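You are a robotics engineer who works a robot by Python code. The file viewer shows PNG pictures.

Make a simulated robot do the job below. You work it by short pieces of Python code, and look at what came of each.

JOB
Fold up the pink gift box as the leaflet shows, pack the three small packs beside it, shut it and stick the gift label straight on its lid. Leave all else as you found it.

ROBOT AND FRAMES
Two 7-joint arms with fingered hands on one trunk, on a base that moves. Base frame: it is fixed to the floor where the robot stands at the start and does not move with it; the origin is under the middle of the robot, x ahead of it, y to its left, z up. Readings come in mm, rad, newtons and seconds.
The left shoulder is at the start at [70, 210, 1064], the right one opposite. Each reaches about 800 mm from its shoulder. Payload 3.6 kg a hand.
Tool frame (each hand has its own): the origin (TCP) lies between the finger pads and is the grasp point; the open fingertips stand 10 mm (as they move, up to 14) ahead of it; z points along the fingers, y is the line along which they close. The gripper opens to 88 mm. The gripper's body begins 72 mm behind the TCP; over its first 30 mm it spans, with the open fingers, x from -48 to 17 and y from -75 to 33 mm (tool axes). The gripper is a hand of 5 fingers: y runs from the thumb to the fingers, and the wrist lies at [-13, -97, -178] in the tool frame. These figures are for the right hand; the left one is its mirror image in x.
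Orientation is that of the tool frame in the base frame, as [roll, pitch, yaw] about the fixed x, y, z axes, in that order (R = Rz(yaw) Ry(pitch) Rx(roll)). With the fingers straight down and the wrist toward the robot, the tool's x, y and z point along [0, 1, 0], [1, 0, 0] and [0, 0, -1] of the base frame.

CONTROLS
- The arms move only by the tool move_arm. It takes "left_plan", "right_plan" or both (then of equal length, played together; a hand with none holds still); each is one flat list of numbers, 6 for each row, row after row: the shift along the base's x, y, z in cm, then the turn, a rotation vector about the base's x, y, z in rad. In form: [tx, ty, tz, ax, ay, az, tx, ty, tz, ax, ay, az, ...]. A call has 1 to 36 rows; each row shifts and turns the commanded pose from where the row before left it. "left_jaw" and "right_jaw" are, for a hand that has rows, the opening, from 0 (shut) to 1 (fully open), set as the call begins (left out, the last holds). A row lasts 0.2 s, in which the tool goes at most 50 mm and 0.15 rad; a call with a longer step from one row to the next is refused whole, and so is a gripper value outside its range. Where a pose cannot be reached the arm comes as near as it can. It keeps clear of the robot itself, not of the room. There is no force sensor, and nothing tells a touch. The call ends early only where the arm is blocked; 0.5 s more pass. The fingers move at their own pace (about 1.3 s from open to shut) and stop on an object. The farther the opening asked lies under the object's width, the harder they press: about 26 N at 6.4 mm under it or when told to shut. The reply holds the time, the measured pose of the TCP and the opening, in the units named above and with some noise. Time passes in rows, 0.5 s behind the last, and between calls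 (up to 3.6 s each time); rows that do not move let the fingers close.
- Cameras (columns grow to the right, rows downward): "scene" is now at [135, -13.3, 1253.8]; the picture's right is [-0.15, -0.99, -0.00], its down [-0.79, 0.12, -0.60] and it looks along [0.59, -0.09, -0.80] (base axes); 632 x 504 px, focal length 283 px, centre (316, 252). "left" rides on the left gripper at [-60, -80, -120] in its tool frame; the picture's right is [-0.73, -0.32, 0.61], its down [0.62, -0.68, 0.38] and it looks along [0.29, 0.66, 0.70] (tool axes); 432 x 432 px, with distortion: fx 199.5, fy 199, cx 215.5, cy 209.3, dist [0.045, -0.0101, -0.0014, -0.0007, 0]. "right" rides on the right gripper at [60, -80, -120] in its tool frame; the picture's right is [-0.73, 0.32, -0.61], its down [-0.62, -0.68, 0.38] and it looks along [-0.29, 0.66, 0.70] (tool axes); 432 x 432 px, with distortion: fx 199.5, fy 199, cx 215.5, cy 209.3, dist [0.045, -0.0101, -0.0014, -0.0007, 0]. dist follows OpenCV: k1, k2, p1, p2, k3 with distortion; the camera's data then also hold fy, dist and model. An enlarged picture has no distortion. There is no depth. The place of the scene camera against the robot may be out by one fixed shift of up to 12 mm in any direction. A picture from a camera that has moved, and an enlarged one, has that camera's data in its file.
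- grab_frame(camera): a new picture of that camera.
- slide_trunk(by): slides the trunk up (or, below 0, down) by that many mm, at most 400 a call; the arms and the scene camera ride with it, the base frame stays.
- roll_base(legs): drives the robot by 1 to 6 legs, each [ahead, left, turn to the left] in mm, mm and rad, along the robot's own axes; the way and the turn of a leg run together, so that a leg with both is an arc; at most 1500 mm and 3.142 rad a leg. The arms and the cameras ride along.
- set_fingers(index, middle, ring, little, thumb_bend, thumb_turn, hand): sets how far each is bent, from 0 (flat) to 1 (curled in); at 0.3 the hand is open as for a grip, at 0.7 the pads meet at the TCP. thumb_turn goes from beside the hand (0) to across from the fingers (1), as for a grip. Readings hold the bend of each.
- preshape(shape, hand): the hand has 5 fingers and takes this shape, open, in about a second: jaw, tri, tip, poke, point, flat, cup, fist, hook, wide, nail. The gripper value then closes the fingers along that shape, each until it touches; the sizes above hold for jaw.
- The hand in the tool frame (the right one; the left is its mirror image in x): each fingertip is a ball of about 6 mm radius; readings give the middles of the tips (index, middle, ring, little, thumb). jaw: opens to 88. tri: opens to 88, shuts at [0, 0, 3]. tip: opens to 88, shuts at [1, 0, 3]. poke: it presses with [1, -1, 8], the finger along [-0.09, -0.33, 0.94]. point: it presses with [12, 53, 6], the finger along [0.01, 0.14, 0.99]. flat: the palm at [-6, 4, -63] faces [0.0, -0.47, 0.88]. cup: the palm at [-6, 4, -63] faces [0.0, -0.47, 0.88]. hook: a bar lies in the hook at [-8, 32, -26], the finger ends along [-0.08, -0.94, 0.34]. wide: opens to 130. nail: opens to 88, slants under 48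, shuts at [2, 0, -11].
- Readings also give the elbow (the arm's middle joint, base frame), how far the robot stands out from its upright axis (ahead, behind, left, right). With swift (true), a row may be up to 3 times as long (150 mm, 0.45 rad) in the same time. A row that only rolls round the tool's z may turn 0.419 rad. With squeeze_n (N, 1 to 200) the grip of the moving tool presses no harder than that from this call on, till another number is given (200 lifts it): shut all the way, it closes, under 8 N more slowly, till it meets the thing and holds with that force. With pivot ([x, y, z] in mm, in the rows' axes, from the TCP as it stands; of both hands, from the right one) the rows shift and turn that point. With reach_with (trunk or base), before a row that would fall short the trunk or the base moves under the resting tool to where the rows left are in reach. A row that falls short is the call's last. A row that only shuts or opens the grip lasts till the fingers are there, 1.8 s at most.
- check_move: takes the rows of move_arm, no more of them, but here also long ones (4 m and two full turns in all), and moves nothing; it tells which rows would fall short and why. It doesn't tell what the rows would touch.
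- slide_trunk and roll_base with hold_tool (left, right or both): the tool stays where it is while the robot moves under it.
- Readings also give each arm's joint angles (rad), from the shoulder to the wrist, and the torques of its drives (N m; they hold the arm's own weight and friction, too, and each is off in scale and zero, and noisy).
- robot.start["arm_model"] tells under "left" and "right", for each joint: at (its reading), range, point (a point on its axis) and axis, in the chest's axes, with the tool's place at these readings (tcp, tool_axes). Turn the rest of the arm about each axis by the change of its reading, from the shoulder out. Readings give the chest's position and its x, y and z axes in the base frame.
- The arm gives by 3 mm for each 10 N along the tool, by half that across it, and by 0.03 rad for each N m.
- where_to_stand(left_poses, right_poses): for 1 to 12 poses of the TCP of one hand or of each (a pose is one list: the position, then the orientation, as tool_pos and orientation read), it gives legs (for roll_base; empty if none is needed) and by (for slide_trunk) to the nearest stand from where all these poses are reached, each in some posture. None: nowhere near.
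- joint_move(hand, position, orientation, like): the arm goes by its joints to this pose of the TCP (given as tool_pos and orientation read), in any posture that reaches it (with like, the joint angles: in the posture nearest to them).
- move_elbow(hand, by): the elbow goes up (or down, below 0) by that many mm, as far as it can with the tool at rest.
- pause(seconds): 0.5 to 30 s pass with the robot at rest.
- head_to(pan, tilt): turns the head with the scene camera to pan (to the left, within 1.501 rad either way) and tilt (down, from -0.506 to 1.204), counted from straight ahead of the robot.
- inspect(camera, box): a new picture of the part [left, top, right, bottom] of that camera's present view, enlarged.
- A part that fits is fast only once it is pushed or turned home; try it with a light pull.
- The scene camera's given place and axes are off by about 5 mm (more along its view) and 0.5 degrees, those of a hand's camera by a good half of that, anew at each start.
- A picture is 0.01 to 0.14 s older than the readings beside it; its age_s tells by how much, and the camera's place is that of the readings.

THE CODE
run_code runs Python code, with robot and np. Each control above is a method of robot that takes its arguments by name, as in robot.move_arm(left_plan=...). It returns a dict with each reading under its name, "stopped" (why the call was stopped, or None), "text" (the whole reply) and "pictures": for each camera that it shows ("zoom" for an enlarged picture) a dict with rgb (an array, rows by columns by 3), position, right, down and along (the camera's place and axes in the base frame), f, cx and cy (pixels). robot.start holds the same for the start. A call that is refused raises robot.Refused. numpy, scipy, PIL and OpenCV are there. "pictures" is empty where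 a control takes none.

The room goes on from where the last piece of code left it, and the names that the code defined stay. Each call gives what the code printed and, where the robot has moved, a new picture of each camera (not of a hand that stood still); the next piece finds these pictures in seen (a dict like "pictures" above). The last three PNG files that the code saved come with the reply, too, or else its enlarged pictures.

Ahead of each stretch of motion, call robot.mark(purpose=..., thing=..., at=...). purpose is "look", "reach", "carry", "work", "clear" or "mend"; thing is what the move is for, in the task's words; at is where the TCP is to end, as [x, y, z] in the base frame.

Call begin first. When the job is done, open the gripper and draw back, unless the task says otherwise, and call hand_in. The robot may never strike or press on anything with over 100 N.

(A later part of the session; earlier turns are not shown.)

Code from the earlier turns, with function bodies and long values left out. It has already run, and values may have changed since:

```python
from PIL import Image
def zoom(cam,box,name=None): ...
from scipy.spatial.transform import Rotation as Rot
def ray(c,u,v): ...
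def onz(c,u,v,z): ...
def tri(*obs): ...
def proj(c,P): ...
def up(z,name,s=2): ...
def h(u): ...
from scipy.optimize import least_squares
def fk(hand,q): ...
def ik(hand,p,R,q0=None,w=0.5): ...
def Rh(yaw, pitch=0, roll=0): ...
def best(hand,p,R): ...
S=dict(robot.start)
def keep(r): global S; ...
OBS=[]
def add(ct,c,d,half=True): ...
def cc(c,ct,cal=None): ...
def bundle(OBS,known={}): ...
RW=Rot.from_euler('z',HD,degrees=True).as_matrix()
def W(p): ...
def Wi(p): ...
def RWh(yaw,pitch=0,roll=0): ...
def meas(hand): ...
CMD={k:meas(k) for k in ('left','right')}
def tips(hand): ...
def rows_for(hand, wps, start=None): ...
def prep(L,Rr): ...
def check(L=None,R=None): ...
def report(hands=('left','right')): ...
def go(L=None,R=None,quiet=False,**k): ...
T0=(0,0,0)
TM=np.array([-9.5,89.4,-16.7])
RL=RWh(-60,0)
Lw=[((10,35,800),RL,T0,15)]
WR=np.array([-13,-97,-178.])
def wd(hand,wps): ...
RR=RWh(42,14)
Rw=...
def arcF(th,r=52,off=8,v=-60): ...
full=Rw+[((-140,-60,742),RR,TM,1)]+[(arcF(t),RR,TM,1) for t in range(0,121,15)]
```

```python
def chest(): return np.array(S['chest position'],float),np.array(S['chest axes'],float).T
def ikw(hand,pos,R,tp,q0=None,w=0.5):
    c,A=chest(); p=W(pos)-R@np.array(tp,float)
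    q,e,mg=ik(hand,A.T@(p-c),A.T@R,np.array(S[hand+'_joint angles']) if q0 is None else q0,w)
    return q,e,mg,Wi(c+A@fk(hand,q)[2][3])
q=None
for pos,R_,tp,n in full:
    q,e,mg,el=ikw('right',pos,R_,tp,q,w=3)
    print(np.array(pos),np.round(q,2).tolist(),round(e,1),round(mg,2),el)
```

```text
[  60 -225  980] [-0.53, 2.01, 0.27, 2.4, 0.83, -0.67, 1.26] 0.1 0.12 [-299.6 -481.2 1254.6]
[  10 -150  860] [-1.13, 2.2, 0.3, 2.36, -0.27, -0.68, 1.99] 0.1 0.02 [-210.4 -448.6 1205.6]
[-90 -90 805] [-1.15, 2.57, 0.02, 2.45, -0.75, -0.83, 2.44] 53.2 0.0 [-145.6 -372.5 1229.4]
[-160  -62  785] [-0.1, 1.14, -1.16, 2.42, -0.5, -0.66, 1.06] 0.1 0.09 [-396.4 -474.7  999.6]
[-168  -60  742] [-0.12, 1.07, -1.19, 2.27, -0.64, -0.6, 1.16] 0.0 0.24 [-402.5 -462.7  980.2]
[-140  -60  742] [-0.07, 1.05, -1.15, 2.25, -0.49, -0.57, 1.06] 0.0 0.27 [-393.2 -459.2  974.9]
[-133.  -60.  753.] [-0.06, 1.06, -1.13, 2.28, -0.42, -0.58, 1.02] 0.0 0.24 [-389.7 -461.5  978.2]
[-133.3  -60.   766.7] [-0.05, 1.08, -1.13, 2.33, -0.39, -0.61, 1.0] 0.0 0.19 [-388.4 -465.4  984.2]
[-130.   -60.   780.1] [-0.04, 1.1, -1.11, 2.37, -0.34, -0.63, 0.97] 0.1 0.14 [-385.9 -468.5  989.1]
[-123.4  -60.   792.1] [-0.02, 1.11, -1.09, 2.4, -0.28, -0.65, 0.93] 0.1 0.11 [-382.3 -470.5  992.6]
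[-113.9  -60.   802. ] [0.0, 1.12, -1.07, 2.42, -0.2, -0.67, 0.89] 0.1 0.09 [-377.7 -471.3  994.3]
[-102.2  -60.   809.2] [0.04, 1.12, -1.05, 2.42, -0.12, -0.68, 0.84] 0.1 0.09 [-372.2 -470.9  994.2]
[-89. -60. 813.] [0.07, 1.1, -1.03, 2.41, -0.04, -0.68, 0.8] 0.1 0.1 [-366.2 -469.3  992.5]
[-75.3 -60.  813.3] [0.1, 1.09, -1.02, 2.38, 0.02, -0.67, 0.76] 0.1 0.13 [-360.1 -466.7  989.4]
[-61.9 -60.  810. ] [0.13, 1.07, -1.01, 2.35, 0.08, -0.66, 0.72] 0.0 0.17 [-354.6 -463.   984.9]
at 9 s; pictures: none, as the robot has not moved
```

```python
robot.mark(purpose='reach',thing='base and front wall of the gift box',at=W((10,35,795)).tolist())
Lw=[((10,35,795),RL,T0,10)]
Rw=[((60,-235,980),RWh(18,5),TM,5),((-10,-170,845),RWh(36,12),TM,5)]
print(wd('right',Rw))
go(Lw,Rw)
print(S['right_fingertips'])
print(ikw('right',(-10,-170,845),RWh(36,12),TM,np.array([0,1.1,-1.1,2.4,-0.2,-0.7,0.9]),3))
```

```text
[286. 277. 274. 275. 281. 275. 273. 276. 284. 296.]
left tcp [  7.8  34.3 794.6] err [-2.2 -0.7 -0.4] rot [-0.1  0.2 -0.1] w 87.5 elbow [-131.2  367.3 1107.6]
   tips [[27.9, -10.6, 792.7], [40.3, -4.7, 791.7], [52.7, 2.6, 794.8], [62.7, 10.2, 810.6], [-17.7, 78.2, 793.4]]
   q [1.433, 0.604, -1.99, 1.812, 1.026, -0.51, 0.452] tq [13.02, 1.88, 3.89, 1.09, 0.06, 0.48, -0.01] bend [0.3, 0.3, 0.3, 0.3, 0.3, 0.97]
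right tcp [ -86.1 -209.4  811.7] err [-2.5  2.3  1.6] rot [0.1 0.  0.4] w 125.6 elbow [-261.1 -482.6 1180.9]
   tips [[-30.7, -156.4, 850.5], [-12.8, -167.3, 846.6], [-88.7, -237.7, 861.7], [-83.6, -244.6, 864.7], [-169.9, -158.1, 871.9]]
   q [-1.176, 1.983, 0.278, 2.318, -0.475, -0.499, 1.883] tq [6.42, 3.22, 4.05, 1.59, -0.28, -0.16, -0.06] bend [0.0, 0.0, 1.0, 1.0, 0.3, 0.03]
[[9.8, 82.4, -22.1], [-9.5, 89.4, -16.7], [-21.2, -8.1, -52.9], [-29.8, -7.5, -55.8], [91.1, -23.8, -66.5]]
(array([ 0.2,  1.4, -0.9,  2.3,  0.4, -0.5,  0.7]), np.float64(0.040928849540999394), np.float64(0.21255242918530914), array([-357.5, -503.7, 1079.5]))
at 13 s; pictures: scene, right, left
```

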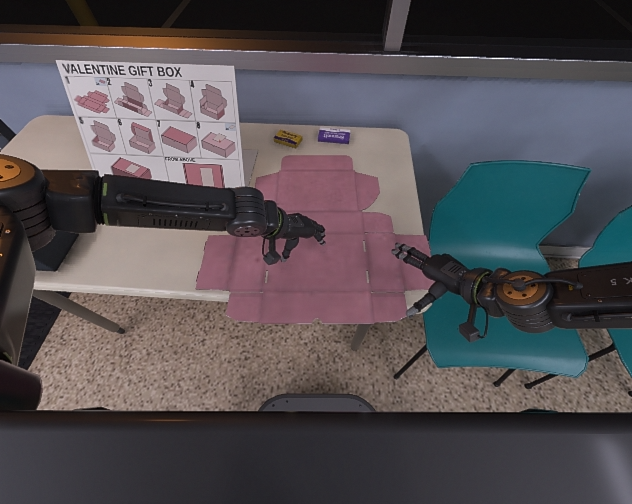

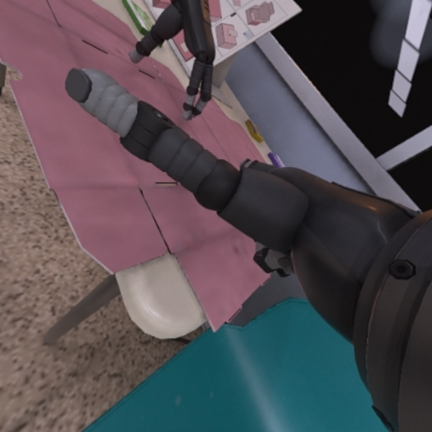

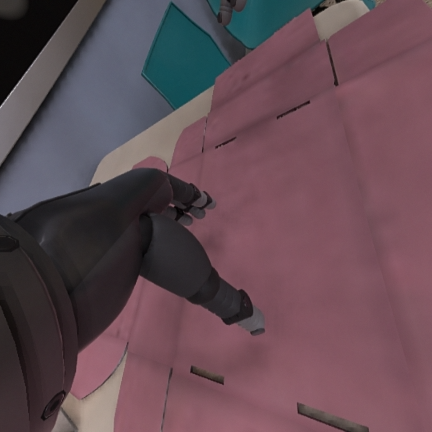

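```python
r=keep(robot.move_elbow(hand='right',by=-130)); report()
C1=zoom('left',[180,240,432,432]); up(C1,'a.png')
C2=zoom('left',[190,0,390,200]); up(C2,'b.png')
C3=zoom('right',[40,150,260,370]); up(C3,'c.png')
```

```text
left tcp [  7.9  34.4 794.8] err [-2.1 -0.6 -0.2] rot [-0.1  0.2 -0.1] w 87.5 elbow [-131.2  367.3 1107.6]
   tips [[28.0, -10.5, 792.9], [40.5, -4.6, 791.9], [52.9, 2.7, 795.0], [62.9, 10.3, 810.8], [-17.6, 78.3, 793.6]]
   q [1.435, 0.604, -1.99, 1.812, 1.028, -0.51, 0.45] tq [13.08, 1.06, 4.14, 0.83, 0.01, 0.36, 0.0] bend [0.3, 0.3, 0.3, 0.3, 0.3, 0.97]
right tcp [ -86.1 -209.4  811.7] err [-2.5  2.3  1.6] rot [0.1 0.  0.4] w 125.6 elbow [-261.1 -482.6 1180.9]
   tips [[-30.7, -156.4, 850.5], [-12.8, -167.3, 846.6], [-88.7, -237.7, 861.7], [-83.6, -244.6, 864.7], [-169.9, -158.1, 871.9]]
   q [-1.176, 1.983, 0.278, 2.318, -0.475, -0.499, 1.883] tq [6.64, 3.11, 4.13, 1.77, -0.28, -0.16, -0.07] bend [0.0, 0.0, 1.0, 1.0, 0.3, 0.03]
at 13 s; pictures: scene, a.png, b.png, c.png
```

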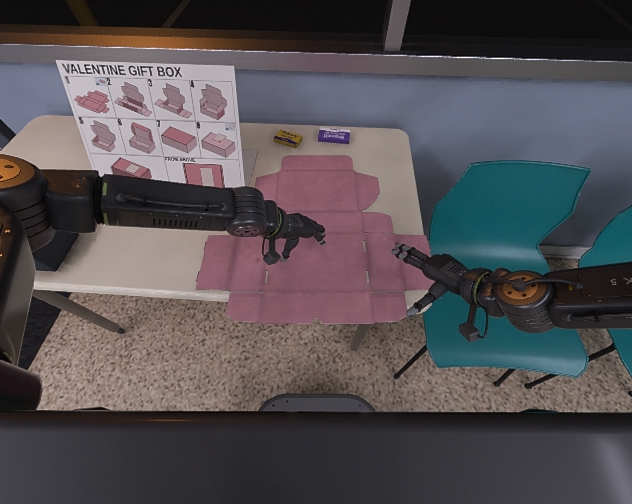

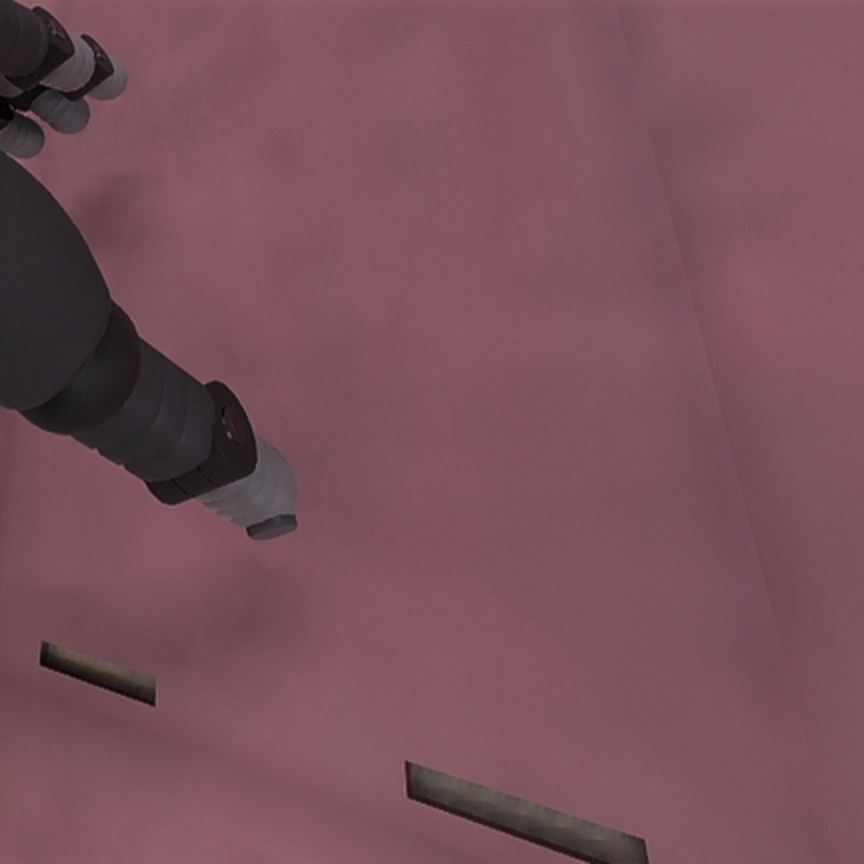

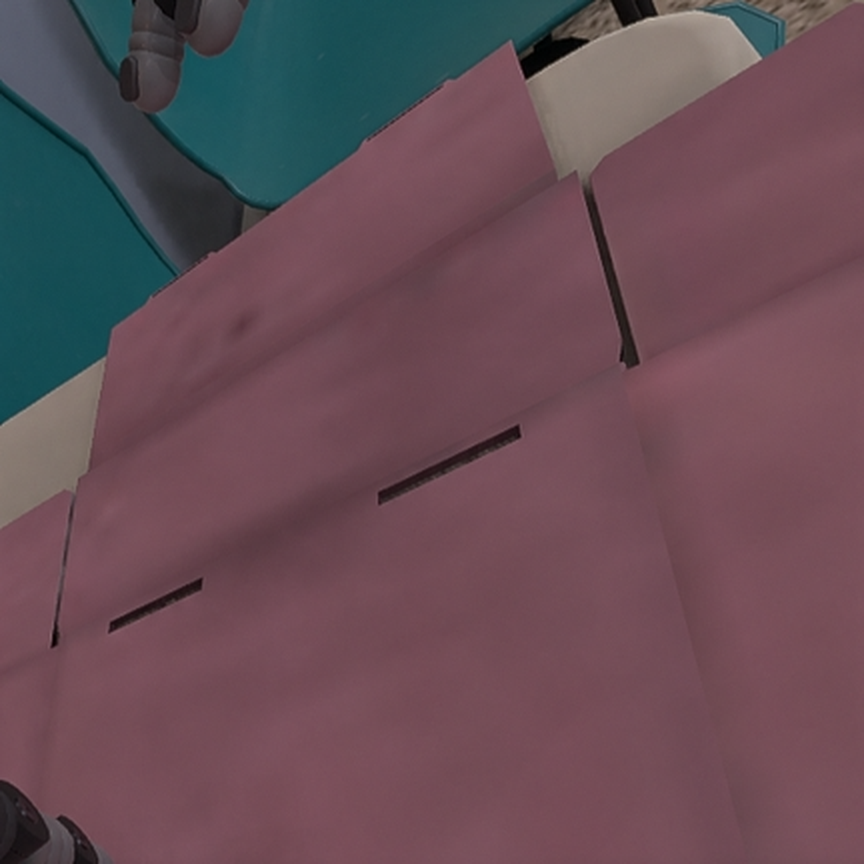

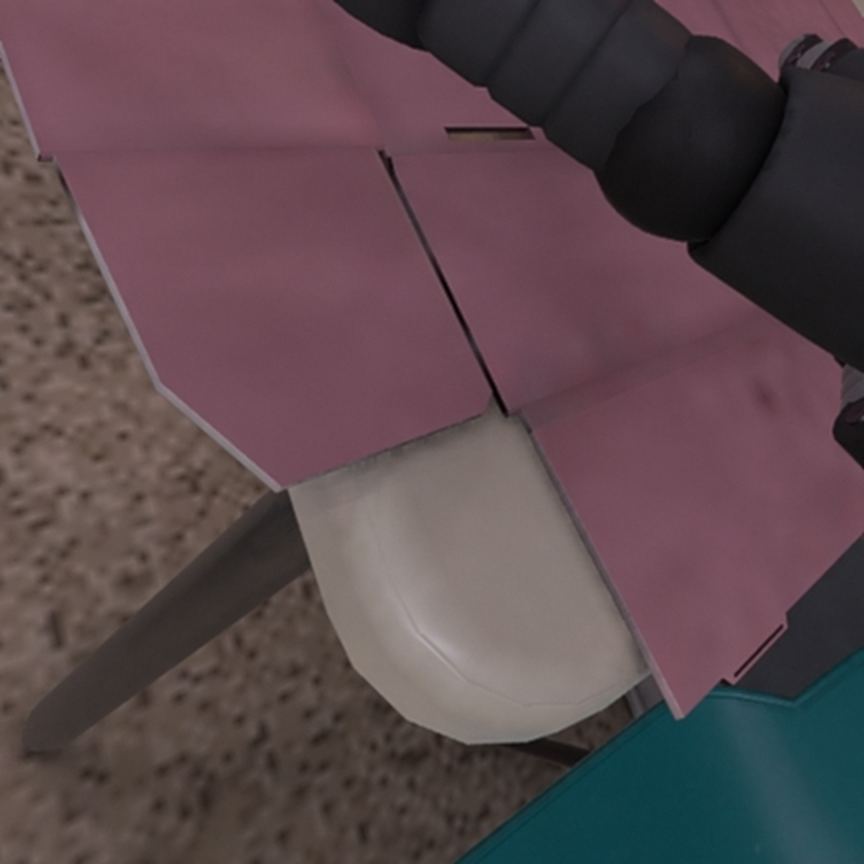

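```python
print(r['text'][:300])
add('left',C1,{'s1a':(41,653),'s1b':(155,692),'s2a':(406,778)})
add('left',C2,{'r1a':(110,627),'r1b':(202,584),'r2a':(379,498),'r2b':(520,431),'BR':(54,646),'FR':(632,367),'Rnear':(512,40),'Rfar':(112,329)})
add('right',C3,{'FR':(381,151),'r2b':(447,133),'Rnear':(683,716),'fTR':(40,155)})
OBS=[o for o in OBS if o[0] not in ('y3b','p4b')]
CAL,X,s=bundle(OBS)
print(np.sqrt(np.mean(s.fun**2)))
for k,v in CAL.items(): print(k,v[:3],np.degrees(v[3:]))
for n in ('FL','FR','BL','BR','s1a','s2a','r1a','r2b','Rnear','Lnear','lidTL','lidTR'): print(n,Wi(X[n]))
def simj(hand,q1,n=8):
    c,A=chest(); q0=np.array(S[hand+'_joint angles']); T=np.array(S[hand+'_fingertips'])
    for i in range(n+1):
        p,R,pts=fk(hand,q0+(q1-q0)*i/n); tp=Wi(c+(p+T@R.T)@A.T)
        print(i,'mid',tp[1],'thumb',tp[4],'ring',tp[2],'elbow',Wi(c+A@pts[3]))
RR=RWh(42,10)
q1,e,mg,el=ikw('right',(-172,-62,775),RR,TM,np.array([-0.1,1.14,-1.16,2.4,-0.5,-0.66,1.06]),3); print(q1.round(2).tolist(),e,mg,el)
simj('right',q1)
```

```text
t: 13.1
left_tool_pos: [591.4, -405.7, 794.8]
left_orientation: [-3.141, 0.003, 0.724]
left_grip_width: 87.5
left_shape: jaw
left_bend: [0.3, 0.3, 0.3, 0.3, 0.3, 0.97]
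left_fingertips: [[-4.9, 49.0, 1.9], [8.8, 50.1, 2.8], [23.2, 49.9, -0.3], [35.6, 48.3, -16.1], [-0.2, -50.7, 1.2]]
left_joint angle
0.5388117024513898
scene [ 1.4 -0.7 -9.3] [-0.  -0.1 -0.1]
left [-0.  -4.   5.4] [-0.1  0.1  0. ]
right [-0.3  0.9  2.5] [0.  0.1 0.3]
FL [-82.1 122.1 757.4]
FR [ -82.1 -120.1  758.6]
BL [ 80.4 122.3 757.7]
BR [  79.4 -119.2  759.5]
s1a [ 58.2 118.2 758.5]
s2a [-26.1 118.2 757.9]
r1a [  56.5 -115.4  759.9]
r2b [ -59.6 -115.4  759.9]
Rnear [ -74.2 -272.4  759. ]
Lnear [-73.7 275.3 756.4]
lidTL [310.3 113.  755.3]
lidTR [ 307.5 -111.5  757.9]
[-0.11, 1.13, -1.17, 2.44, -0.42, -0.73, 0.98] 0.07045368400609608 0.07370130899848615 [-397.8 -472.7  998.5]
0 mid [ -13.5 -166.   848.2] thumb [-170.7 -156.8  872.7] ring [ -89.4 -236.4  862.9] elbow [-260.7 -484.2 1178. ]
1 mid [ -26.1 -209.9  836.9] thumb [-182.7 -188.8  857.8] ring [-106.7 -273.9  855.7] elbow [-295.  -498.1 1176.6]
2 mid [ -44.9 -238.   823.6] thumb [-200.2 -207.7  843.1] ring [-128.7 -296.7  845.5] elbow [-327.8 -507.7 1166.6]
3 mid [ -66.8 -248.3  808.1] thumb [-220.8 -212.1  828.4] ring [-152.4 -303.5  832.4] elbow [-357.1 -512.7 1148.8]
4 mid [ -89.2 -240.   792. ] thumb [-242.4 -202.   814.9] ring [-175.  -294.2  817.8] elbow [-380.8 -513.1 1124.5]
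5 mid [-110.4 -214.2  778. ] thumb [-263.7 -179.2  804.3] ring [-194.8 -270.3  804.3] elbow [-397.4 -509.1 1095.2]
6 mid [-130.1 -173.2  769. ] thumb [-284.5 -146.4  798.4] ring [-211.4 -234.1  794.4] elbow [-406.1 -500.8 1063.1]
7 mid [-149.8 -120.9  767.6] thumb [-305.6 -107.7  798.4] ring [-225.9 -189.   790.4] elbow [-406.1 -488.5 1030.1]
8 mid [-172.  -62.  775.] thumb [-328.6  -67.6  804.3] ring [-240.2 -139.2  793.7] elbow [-397.8 -472.7  998.5]
at 13 s; pictures: none, as the robot has not moved
```

```python
O=W((-1,1.2,0)); ZB=758.5
RR=RWh(55,10)
q1,e,mg,el=ikw('right',(-160,-85,798),RR,TM,np.array([-0.1,1.14,-1.16,2.4,-0.5,-0.66,1.06]),3); print(q1.round(2).tolist(),e,mg,el)
simj('right',q1)
print(Wi([136.6,-531.5,0]))
for k in ('left','right'): CMD[k]=meas(k)
```

```text
[0.03, 1.34, -1.12, 2.44, -0.01, -0.43, 0.68] 0.07327733582920949 0.07413211418692534 [-374.9 -500.9 1060. ]
0 mid [ -12.5 -167.2  848.2] thumb [-169.7 -158.   872.7] ring [ -88.4 -237.6  862.9] elbow [-259.7 -485.4 1178. ]
1 mid [ -24.6 -202.5  838.8] thumb [-181.5 -187.6  862.4] ring [-102.2 -269.6  859.5] elbow [-287.6 -496.6 1182.4]
2 mid [ -41.1 -225.3  828.6] thumb [-197.5 -206.8  853.1] ring [-119.3 -290.1  853.9] elbow [-314.7 -505.2 1179.4]
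3 mid [ -60.1 -233.7  817.4] thumb [-216.1 -214.8  844.2] ring [-137.7 -297.8  845.9] elbow [-339.2 -511.1 1169.4]
4 mid [ -79.8 -227.2  806.3] thumb [-235.6 -211.5  836.1] ring [-155.5 -292.9  836.4] elbow [-359.2 -514.3 1153.4]
5 mid [ -99.1 -206.5  797. ] thumb [-255.  -198.3  829.7] ring [-171.3 -276.1  827. ] elbow [-373.6 -514.7 1132.8]
6 mid [-118.1 -173.6  791.6] thumb [-273.8 -177.6  825.8] ring [-185.  -249.1  819.6] elbow [-381.3 -512.5 1109.1]
7 mid [-137.8 -131.7  791.7] thumb [-292.4 -152.3  825. ] ring [-197.1 -214.6  815.8] elbow [-381.7 -507.8 1084.2]
8 mid [-160.  -85.  798.] thumb [-311.3 -125.7  827.3] ring [-209.1 -175.5  816.7] elbow [-374.9 -500.9 1060. ]
[-461.9    1.4    0. ]
at 13 s; pictures: none, as the robot has not moved
```

```python
def jm(hand,pos,R,tp,like):
    p=W(pos)-R@np.array(tp,float)
    r=keep(robot.joint_move(hand=hand,position=p.tolist(),orientation=Rot.from_matrix(R).as_euler('xyz').tolist(),like=[float(x) for x in like]))
    CMD[hand]=(p,R); report((hand,)); return r
robot.mark(purpose='reach',thing='front wall of the gift box',at=(W((-160,-85,798))-RR@TM).tolist())
r=jm('right',(-160,-85,798),RR,TM,q1)
def arcF(th,r=52,off=8,v=-60):
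    t=np.radians(th); return (-81-r*np.cos(t)-off*np.sin(t),v,ZB-1+r*np.sin(t)-off*np.cos(t))
Lw=[((8,35,ZB+7.5),RL,T0,3)]
Rw=[((-166,-65,765),RR,TM,1),((-166,-60,740),RR,TM,1),((-140,-60,740),RR,TM,1)]
print(check(Lw,Rw+[(arcF(t),RR,TM,1) for t in range(0,121,15)]))
```

```text
right tcp [-218.6 -148.9  767.2] err [-2.   0.4  1.2] rot [ 0.1  0.2 -0. ] w 125.6 elbow [-378.3 -500.3 1056.4]
   tips [[-182.1, -80.0, 803.2], [-161.8, -84.6, 799.1], [-210.9, -175.2, 817.8], [-203.8, -180.0, 820.7], [-313.0, -125.3, 829.0]]
   q [-0.012, 1.344, -1.07, 2.45, 0.012, -0.431, 0.66] tq [2.36, 8.22, 2.63, 4.07, -0.1, 0.57, -0.09] bend [0.0, 0.0, 1.0, 1.0, 0.3, 0.03]
12 rows: every row is in reach
left fingertips at the last pose, as now bent (base frame): [[619.0, -443.0, 766.0], [630.0, -434.0, 765.0], [640.0, -425.0, 768.0], [649.0, -415.0, 784.0], [557.0, -366.0, 766.0]]
right fingertips at the last pose, as now bent (base frame): [[520.0, -511.0, 810.0], [540.0, -511.0, 806.0], [511.0, -610.0, 825.0], [519.0, -614.0, 828.0], [401.0, -582.0, 836.0]]
None
at 15 s; pictures: scene, right
```

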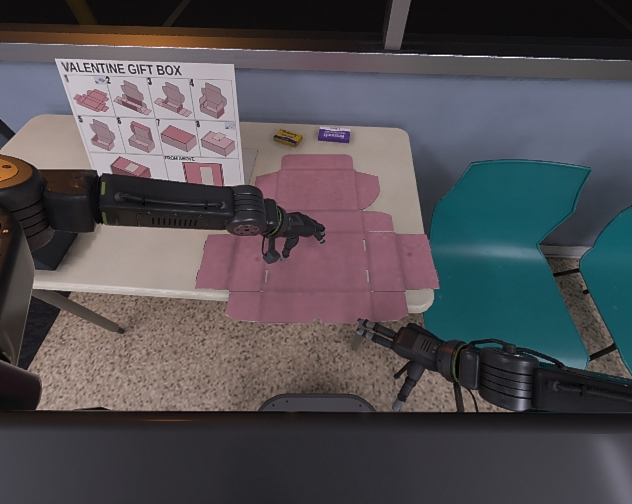

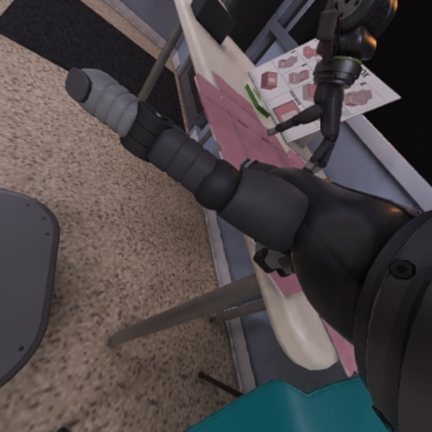

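```python
robot.mark(purpose='reach',thing='base and front wall of the gift box',at=(W((-145,-60,740))-RR@TM).tolist())
Lw=[((8,35,ZB+14),RL,T0,2),((8,35,ZB+7),RL,T0,2)]
Rw=[((-167,-68,768),RR,TM,1),((-167,-60,738),RR,TM,2),((-145,-60,738),RR,TM,1)]
go(Lw,Rw)
print(S['left_fingertips'])
a=zoom('right',[200,60,380,240]); up(a,'a.png')
```

```text
left tcp [  8.   34.9 771.4] err [ 0.  -0.1  5.9] rot [-0.6 -0.9  0.3] w 86.9 elbow [-133.8  364.3 1082.1]
   tips [[28.6, -9.9, 770.3], [40.8, -2.2, 770.0], [53.2, 3.6, 772.7], [62.9, 11.4, 788.6], [-17.7, 78.6, 769.4]]
   q [1.354, 0.607, -1.962, 1.777, 0.941, -0.489, 0.466] tq [8.59, 1.68, 0.86, -0.25, 0.09, -0.44, 0.01] bend [0.3, 0.31, 0.3, 0.3, 0.3, 0.97]
right tcp [-202.8 -123.1  706.2] err [-1.2  1.2  0.2] rot [ 0.2  0.2 -0. ] w 125.6 elbow [-371.  -470.6  997.1]
   tips [[-166.4, -54.3, 742.4], [-146.1, -58.9, 738.2], [-195.1, -149.5, 756.8], [-188.0, -154.4, 759.7], [-297.3, -99.7, 767.9]]
   q [0.044, 1.122, -1.147, 2.232, 0.028, -0.421, 0.56] tq [1.91, 6.51, 3.21, 4.66, -0.17, 0.47, -0.04] bend [0.0, 0.0, 1.0, 1.0, 0.3, 0.03]
[[-4.9, 49.0, 1.9], [9.5, 48.6, 2.3], [23.2, 49.9, -0.3], [35.6, 48.3, -16.1], [-0.2, -50.7, 1.2]]
at 17 s; pictures: scene, right, left, a.png
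```

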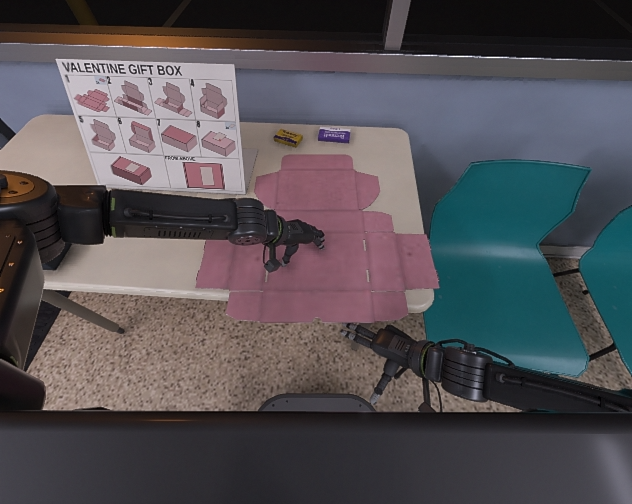

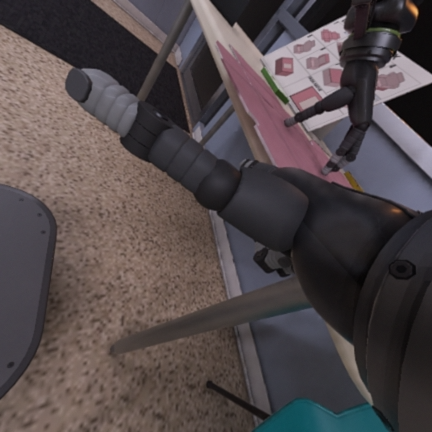

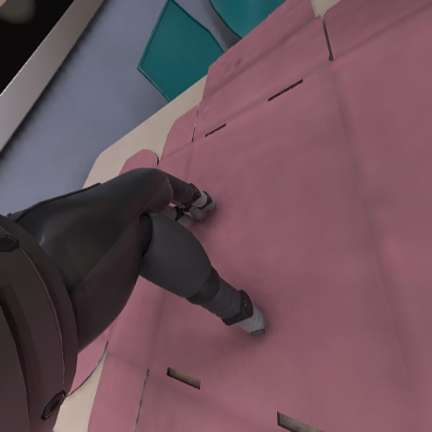

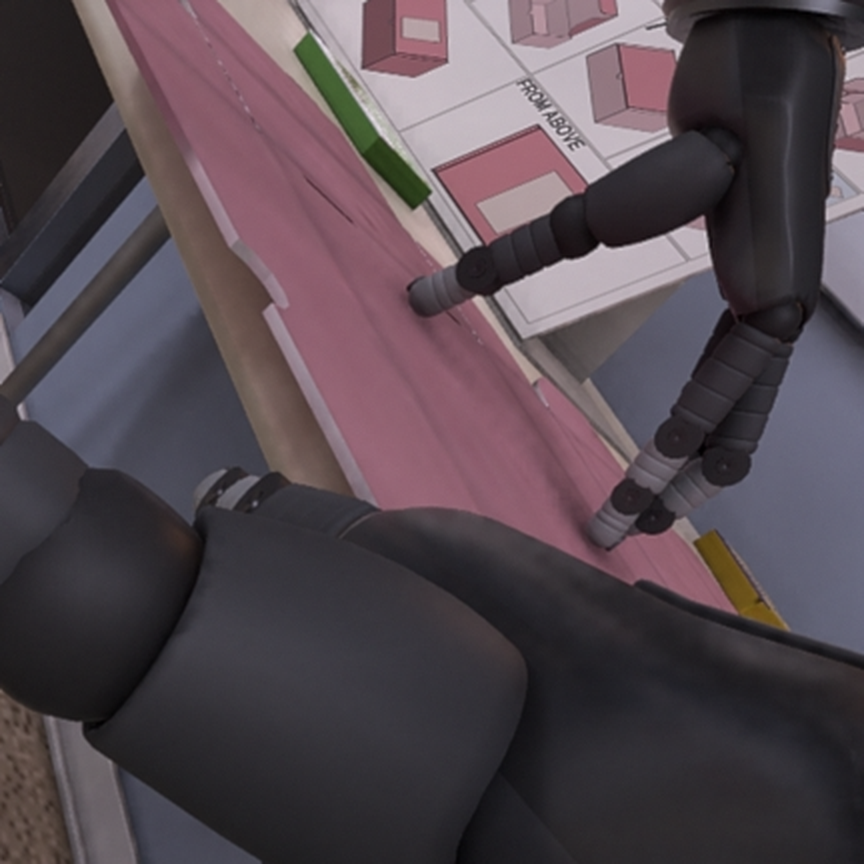

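```python
ZB=763.0
robot.mark(purpose='work',thing='fold up the front wall of the gift box',at=(W(arcF(115))-RR@TM).tolist())
Rw=[((-138,-60,748),RR,TM,1)]+[(arcF(t),RR,TM,1) for t in (8,22,36,50,64,78,90,100,108,115)]
go(None,Rw)
report(('left',))
a=zoom('scene',[215,215,425,345]); up(a,'a.png')
```

```text
right tcp [-124.5 -124.6  781.7] err [-1.6 -0.3  1.2] rot [ 0.4 -0.1  0.4] w 125.6 elbow [-317.4 -481.8 1027.4]
   tips [[-88.7, -55.6, 818.3], [-74.5, -58.8, 810.5], [-116.9, -151.1, 832.2], [-109.8, -155.9, 835.2], [-219.5, -102.1, 843.0]]
   q [0.459, 1.176, -1.23, 2.3, 0.525, -0.524, 0.363] tq [5.3, 5.88, 5.15, 2.49, -0.29, 0.45, 0.08] bend [0.0, 0.01, 1.0, 1.0, 0.3, 0.03]
left tcp [  9.9  33.5 772. ] err [ 1.9 -1.5  6.5] rot [-0.7 -1.   0.4] w 85.9 elbow [-137.9  365.7 1086.6]
   tips [[30.5, -11.2, 771.0], [41.8, -4.6, 770.1], [55.1, 2.2, 773.5], [64.7, 10.1, 789.3], [-15.9, 77.1, 769.8]]
   q [1.347, 0.606, -1.958, 1.772, 0.934, -0.485, 0.469] tq [7.6, 2.78, -0.45, 0.8, 0.45, -0.98, -0.08] bend [0.3, 0.3, 0.3, 0.3, 0.32, 0.97]
at 20 s; pictures: scene, right, a.png
```

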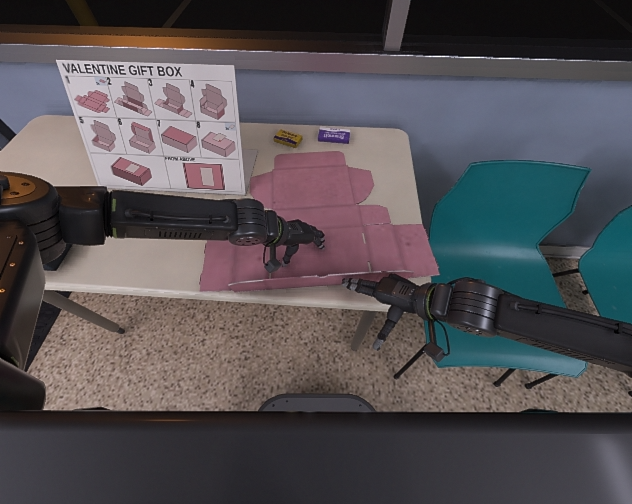

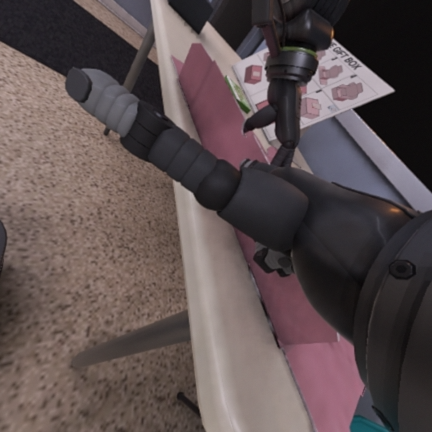

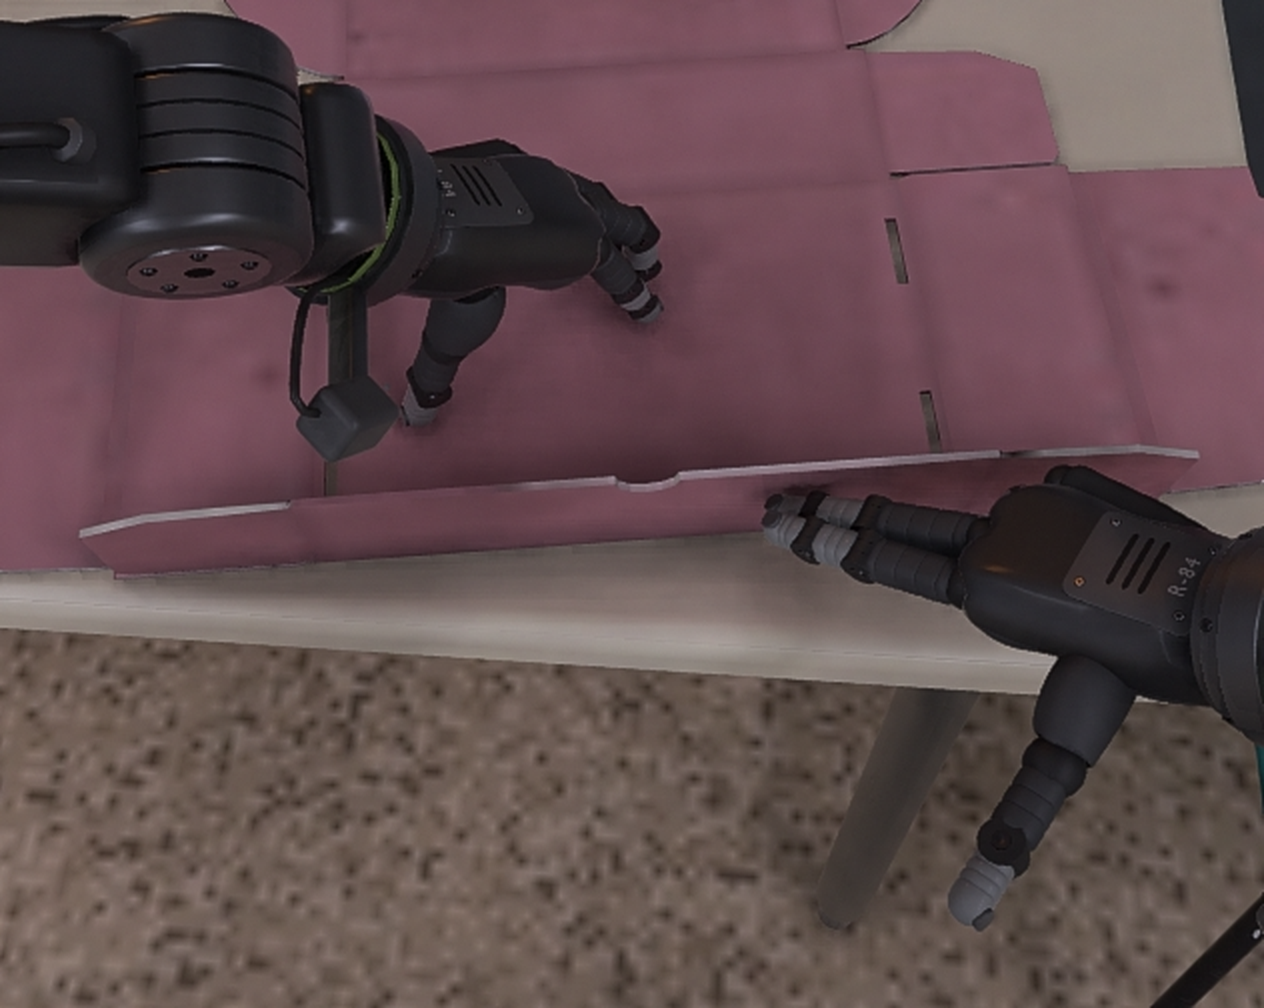

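```python
from PIL import ImageDraw
# pin the blank's height with the touch
known={n:np.r_[X[n][:2],ZB] for n in ()}
def bundle2(OBS,flat):
    names=sorted({o[0] for o in OBS}); X0=[X[n] for n in names]
    def f(x):
        cal={k:x[6*i:6*i+6] for i,k in enumerate(('scene','left','right'))}
        XX=dict(zip(names,x[18:].reshape(-1,3))); res=[]; cache={}
        for n,ct,c,u,v in OBS:
            if id(c) not in cache: cache[id(c)]=cc(c,ct,cal)
            res+=list((proj(cache[id(c)],XX[n])[0]-[u,v])/c['f']/0.0015)
        res+=[(XX[n][2]-ZB)/1.0 for n in flat]
        res+=list(cal['scene']/[7,7,8,.008,.008,.008])+list(cal['left']/[2.5,2.5,3,.006,.006,.006])+list(cal['right']/[2.5,2.5,3,.006,.006,.006])
        return np.array(res)
    s=least_squares(f,np.r_[np.ravel([CAL[k] for k in ('scene','left','right')]),np.ravel(X0)],loss='soft_l1',x_scale='jac',max_nfev=20)
    return {k:s.x[6*i:6*i+6] for i,k in enumerate(('scene','left','right'))},dict(zip(names,s.x[18:].reshape(-1,3))),s
CAL,X,s=bundle2(OBS,['FL','FR','BL','BR','s1a','s1b','s2a','s2b','r1a','r1b','r2a','r2b','lidBL','lidBR'])
print(np.sqrt(np.mean(s.fun**2)))
for k,v in CAL.items(): print(k,v[:3],np.degrees(v[3:]))
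for n in ('FL','FR','BL','BR','s1a','s2a','r1a','r2b','Rnear','Lnear','lidTL','lidTR','fTL','fTR'): print(n,Wi(X[n]))
ac=cc(a,'scene')
print('fingers',proj(ac,[W(t) for t in tips('right')])*2,proj(ac,[W(t) for t in tips('left')])*2)
for n,uv in {'r1a':(892,219),'r1b':(903,282),'r2a':(925,392),'BR':(891,175),'lidBR':(846,47),'lidBL':(345,78)}.items(): print(n,Wi(onz(ac,h(uv[0]),h(uv[1]),ZB)))
```

```text
0.5583396395718605
scene [  2.5  -3.7 -12.9] [-0.1 -0.2 -0.2]
left [-2.8 -6.   2.8] [-0.2  0.2 -0. ]
right [ 2.8 -0.4  0.4] [0.  0.1 0.2]
FL [-81.2 120.4 762.3]
FR [ -80.9 -122.1  762.4]
BL [ 81.1 120.7 762.5]
BR [  80.9 -121.   763.1]
s1a [ 58.9 116.6 762.9]
s2a [-25.3 116.5 762.6]
r1a [  57.9 -117.2  763.4]
r2b [ -58.4 -117.4  763.6]
Rnear [ -72.8 -274.4  762.8]
Lnear [-72.7 273.4 760.5]
lidTL [311.1 111.6 759.2]
lidTR [ 308.6 -113.   761.7]
fTL [-152.1  119.3  761.7]
fTR [-151.9 -121.2  762.4]
fingers [[ 773.2  528.9]
 [ 778.4  501.5]
 [1073.5  590.2]
 [1087.4  566.4]
 [ 961.8  904.7]] [[639.4 308.9]
 [622.9 286.6]
 [606.2 254.7]
 [586.7 212.8]
 [412.8 410.7]]
r1a [  81.  -117.9  763. ]
r1b [  49.2 -119.8  763. ]
r2a [  -2.9 -124.   763. ]
BR [ 104.1 -119.4  763. ]
lidBR [ 176.  -105.1  763. ]
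lidBL [157.5 119.3 763. ]
at 20 s; pictures: none, as the robot has not moved
```

```python
def HT(R=np.eye(3),t=(0,0,0)):
    M=np.eye(4);M[:3,:3]=R;M[:3,3]=t;return M
def hinge(p,ax,deg):
    R=Rot.from_rotvec(np.radians(deg)*np.array(ax,float)).as_matrix(); p=np.array(p,float); return HT(R,p-R@p)
BOX=dict(u=0,v=0,yaw=0,z=0,front=0,back=0,lid=0,flap=0,wL=0,wR=0,eFL=0,eFR=0,eBL=0,eBR=0,sL=0,sR=0,aL=0,aR=0,bL=0,bR=0)
def frames(B):
    T={}; T['base']=HT(Rot.from_euler('z',B['yaw'],degrees=True).as_matrix(),(B['u'],B['v'],ZB+B['z']))
    T['front']=T['base']@hinge((-81,0,0),(0,1,0),B['front']); T['back']=T['base']@hinge((81,0,0),(0,-1,0),B['back'])
    T['lid']=T['back']@hinge((153,0,0),(0,-1,0),B['lid']); T['flap']=T['lid']@hinge((309,0,0),(0,-1,0),B['flap'])
    for s,k in ((1,'L'),(-1,'R')):
        T['w'+k]=T['lid']@hinge((0,s*112,0),(s,0,0),B['w'+k])
        T['eF'+k]=T['front']@hinge((0,s*120.5,0),(s,0,0),B['eF'+k]); T['eB'+k]=T['back']@hinge((0,s*120.5,0),(s,0,0),B['eB'+k])
        T['s'+k]=T['base']@hinge((0,s*124.5,0),(s,0,0),B['s'+k]); T['a'+k]=T['s'+k]@hinge((0,s*197,0),(s,0,0),B['a'+k]); T['b'+k]=T['a'+k]@hinge((0,s*204,0),(s,0,0),B['b'+k])
    return T
POLY={'base':[(-81,-124.5),(-81,124.5),(81,124.5),(81,-124.5)],'front':[(-81,-120.5),(-152,-120.5),(-152,120.5),(-81,120.5)],'back':[(81,-120.5),(153,-120.5),(153,120.5),(81,120.5)],
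'lid':[(153,-112),(309,-112),(309,112),(153,112)],'flap':[(309,-107),(358,-107),(374,-90),(374,90),(358,107),(309,107)]}
for s,k in ((1,'L'),(-1,'R')):
    POLY['w'+k]=[(156,112*s),(160,130*s),(182,155*s),(221,176*s),(279,176*s),(303,112*s)]
    POLY['eF'+k]=[(-83,120.5*s),(-83,191*s),(-86,194.5*s),(-134,194.5*s),(-146.5,168.5*s),(-150.5,120.5*s)]; POLY['eB'+k]=[(-a,b) for a,b in POLY['eF'+k]]
    POLY['s'+k]=[(-80,124.5*s),(-80,197*s),(80,197*s),(80,124.5*s)]; POLY['a'+k]=[(-76,197*s),(-76,204*s),(76,204*s),(76,197*s)]
    POLY['b'+k]=[(-76,204*s),(-73,274*s),(-56,274*s),(-55,277*s),(-28,277*s),(-27,274*s),(27,274*s),(28,277*s),(55,277*s),(56,274*s),(73,274*s),(76,204*s)]
def bp(part,p,B=None):
    p=list(p)+[0]*(3-len(p)); return (frames(B or BOX)[part]@np.r_[p,1])[:3]
def overlay(c,ct,name,B=None,s=2):
    im=Image.fromarray(c['rgb']); im=im.resize((im.width*s,im.height*s),Image.LANCZOS); d=ImageDraw.Draw(im); c2=cc(c,ct); T=frames(B or BOX)
    L=[(k,pl) for k,pl in POLY.items()]+[('base',[(a,sg*115),(b,sg*115),(b,sg*119),(a,sg*119)]) for sg in (1,-1) for a,b in ((25.5,58),(-25.5,-58))]
    for k,pl in L:
        P3=np.array([W((T[k]@np.r_[p,0,1])[:3]) for p in pl+[pl[0]]])
        if np.min((P3-c2['position'])@c2['along'])<15: continue
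        d.line([tuple(x) for x in (proj(c2,P3)+0.5)*s],fill=(0,255,255),width=1)
    im.save(name)
def fit(obs,free,B=None,upd=True):
    # obs: (cam, camtype, part, flat point, (u,v) in the 2x picture)
    B=dict(B or BOX); cs=[cc(o[0],o[1]) for o in obs]
    def f(x):
        B.update(zip(free,x)); T=frames(B); res=[]
        for c,o in zip(cs,obs):
            p=list(o[3])+[0]*(3-len(o[3])); P=W((T[o[2]]@np.r_[p,1])[:3])
            res+=list((proj(c,P)[0]-[h(o[4][0]),h(o[4][1])])/c['f']*np.linalg.norm(P-c['position']))
        return np.array(res)
    s=least_squares(f,[B[k] for k in free]); f(s.x)
    print({k:round(float(B[k]),1) for k in free},'res mm',s.fun.round(1))
    if upd: BOX.update(B)
    return B
BOX['front']=90
fit([(a,'scene','base',(58,-117),(892,219)),(a,'scene','base',(25.5,-117),(903,282)),(a,'scene','base',(-25.5,-117),(925,392)),(a,'scene','base',(81,-121),(891,175)),(a,'scene','lid',(155,-113),(846,47)),(a,'scene','lid',(155,113),(345,78)),
 (a,'scene','front',(-152,120.5),(290,501)),(a,'scene','front',(-152,-120.5),(1000,451))],['u','v','yaw','front'])
overlay(a,'scene','a.png')
```

```text
{'u': 13.2, 'v': -5.4, 'yaw': 4.7, 'front': 83.1} res mm [-0.6  0.4  0.2  0.9  0.1 -0.2 -0.   0.3  0.2 -0.7 -0.5 -0.7  0.4  0.1  0.2 -0.1]
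at 20 s; pictures: a.png
```

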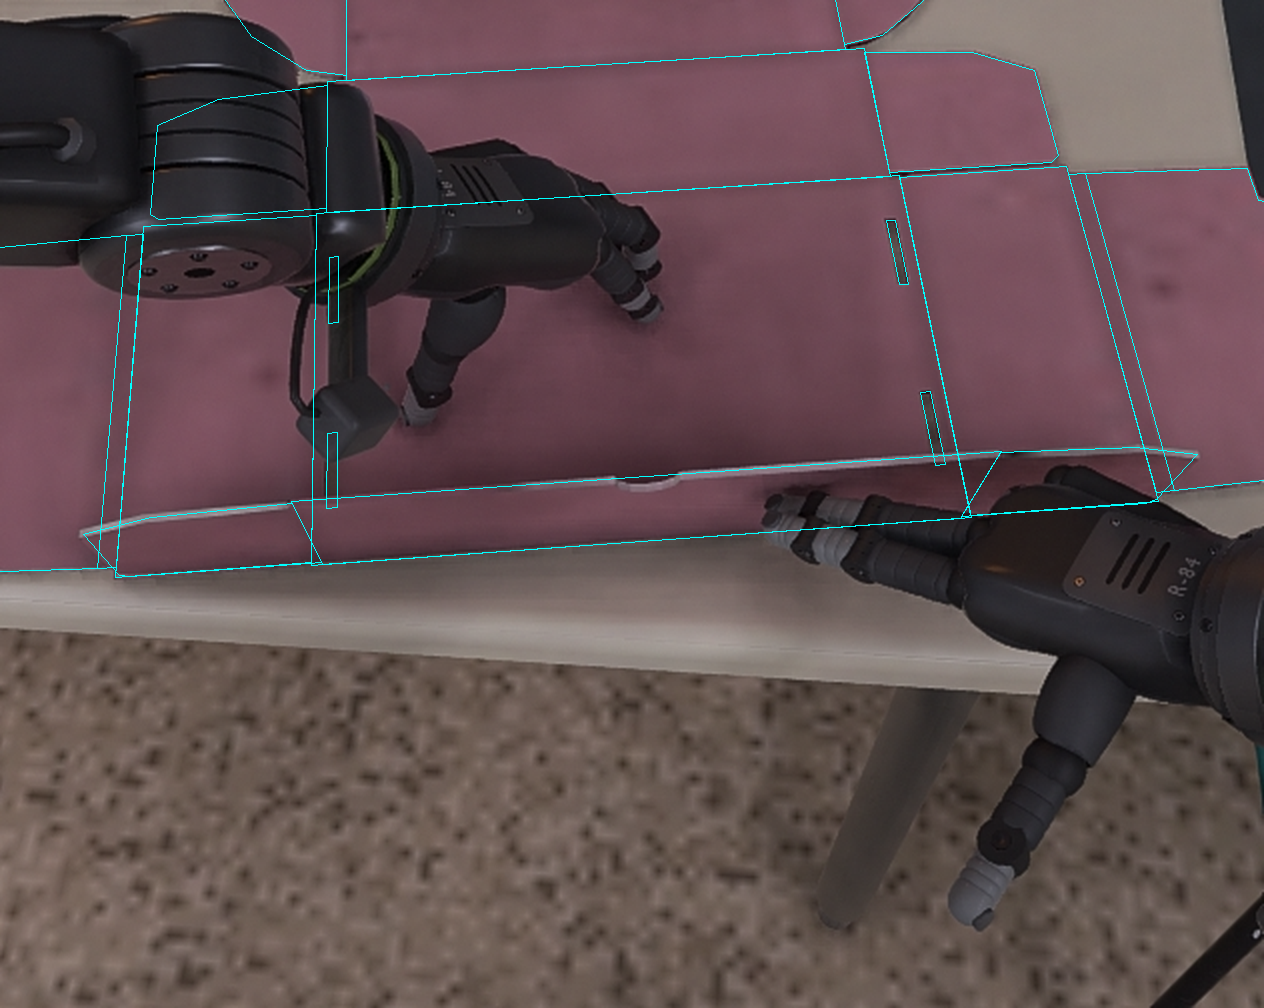

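```python
def jac(hand,q=None):
    q=np.array(S[hand+'_joint angles'] if q is None else q); c,A=chest(); p0,R0,_=fk(hand,q); J=np.zeros((6,7))
    for i in range(7):
        d=np.zeros(7);d[i]=1e-4; p,R,_=fk(hand,q+d)
        J[:3,i]=RW.T@A@(p-p0)/1e-4/1000; J[3:,i]=RW.T@A@Rot.from_matrix(R@R0.T).as_rotvec()/1e-4
    return J
def wrench(hand,tq,tq0):
    J=jac(hand); w=np.array([.6,.6,.4,.4,.06,.06,.04]); 
    A_=np.vstack([J.T/w[:,None],np.diag([0,0,0,1/0.5,1/0.5,1/0.5])]); b=np.r_[-(np.array(tq)-np.array(tq0))/w,np.zeros(6)]
    return np.linalg.lstsq(A_,b,rcond=None)[0]
free=[13.05,1.4,4.0,0.95,0.03,0.42,0]
print(wrench('left',[8.59,1.68,0.86,-0.25,0.09,-0.44,0.01],free).round(2).tolist())
print(wrench('left',[7.6,2.78,-0.45,0.8,0.45,-0.98,-0.08],free).round(2).tolist())
print(S['right_fingertips'],S['left_fingertips'])
```

```text
[-1.13, 1.38, 10.93, -0.04, 0.03, -0.14]
[3.81, -3.2, 8.34, -0.05, -0.01, 0.01]
[[9.8, 82.4, -22.1], [-3.7, 86.4, -13.4], [-21.2, -8.1, -52.9], [-29.8, -7.5, -55.8], [91.1, -23.8, -66.5]] [[-4.9, 49.0, 1.9], [8.2, 49.0, 2.9], [23.2, 49.9, -0.3], [35.6, 48.3, -16.1], [-0.2, -50.7, 1.2]]
at 20 s; pictures: none, as the robot has not moved
```

```python
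def arcF(th,r=60,off=9,v=22):
    t=np.radians(th); return bp('base',(-81-r*np.cos(t)-off*np.sin(t),v,r*np.sin(t)-off*np.cos(t)))
robot.mark(purpose='mend',thing='front wall of the gift box: push in line with the holding hand',at=(W(arcF(45))-RR@TM).tolist())
RR=RWh(50,8)
RL2=RWh(-60,-1.5)
Rw=[(arcF(65,55,9,-45),RR,TM,1),(arcF(45,58,9,-10),RR,TM,1),(arcF(42),RR,TM,1)]
go([((8,35,ZB+0.5),RL2,T0,3)],Rw)
print(wrench('left',S['left_joint torques'],free).round(2).tolist())
a=zoom('scene',[215,215,425,345]); overlay(a,'scene','a.png')
```

```text
left tcp [  8.2  34.  771.3] err [ 0.2 -1.   7.8] rot [-1.5 -1.3 -0.2] w 87.5 elbow [-133.1  363.1 1085.4]
   tips [[28.4, -11.0, 769.7], [41.5, -5.0, 769.2], [53.2, 2.2, 772.1], [63.0, 9.8, 788.0], [-17.2, 77.8, 769.7]]
   q [1.363, 0.595, -1.972, 1.765, 0.969, -0.485, 0.445] tq [7.17, 3.61, -2.23, -1.47, 0.24, -1.85, -0.07] bend [0.3, 0.3, 0.3, 0.3, 0.3, 0.97]
right tcp [-182.9  -52.3  768.5] err [-0.4  1.9  1. ] rot [ 0.2 -0.   0.2] w 125.6 elbow [-337.2 -432.4  952.3]
   tips [[-140.2, 14.2, 802.1], [-121.4, 7.6, 798.0], [-176.5, -77.8, 819.7], [-169.8, -83.2, 822.6], [-273.9, -19.3, 831.1]]
   q [0.216, 0.909, -1.201, 2.407, 0.093, -0.892, 0.592] tq [4.02, 4.92, 3.26, 4.61, -0.14, 0.55, -0.1] bend [0.0, 0.0, 1.0, 1.0, 0.3, 0.03]
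[-0.36, -3.54, 14.14, -0.27, -0.28, -0.08]
at 22 s; pictures: scene, right, a.png
```

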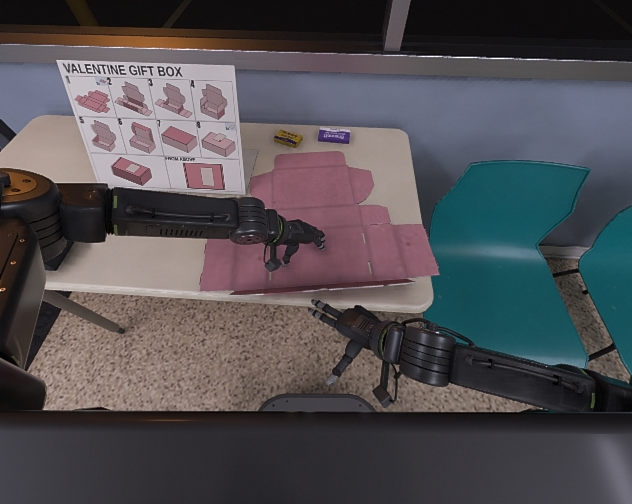

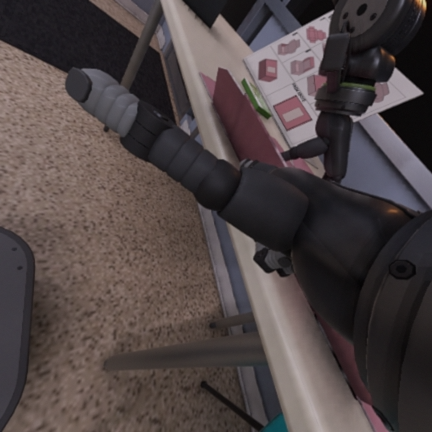

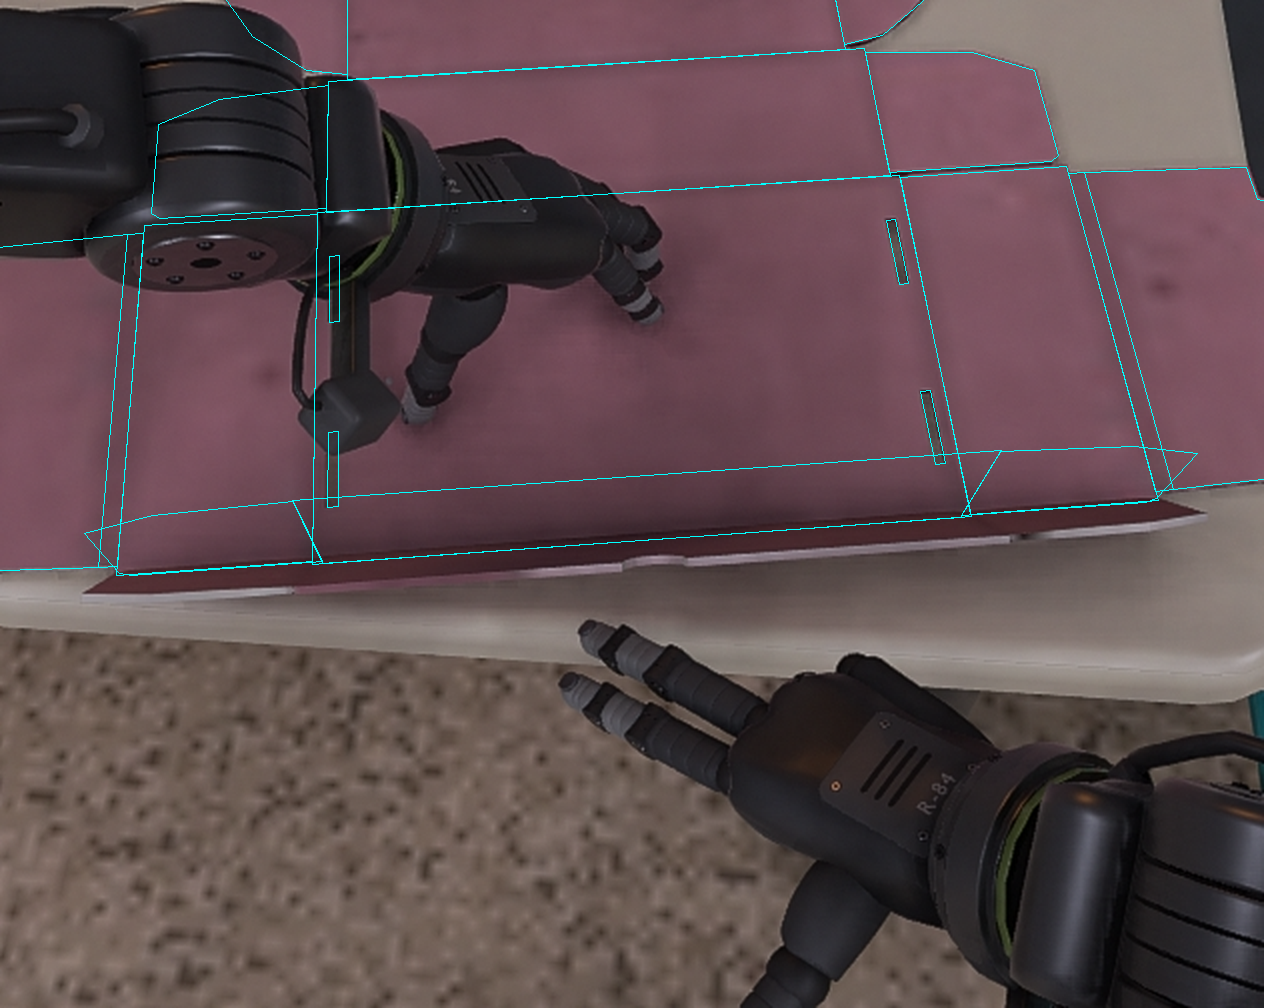

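```python
fit([(a,'scene','front',(-152,120.5),(293,590)),(a,'scene','front',(-152,-120.5),(1011,537))],['front'])
print(bp('front',(-152,22)), arcF(110), arcF(120))
```

```text
{'front': 58.8} res mm [ 0.7 -0.1  0.2  0.1]
[-106.1    6.9  823.7] [-57.3  10.9 822.5] [-47.2  11.7 819.5]
at 22 s; pictures: none, as the robot has not moved
```

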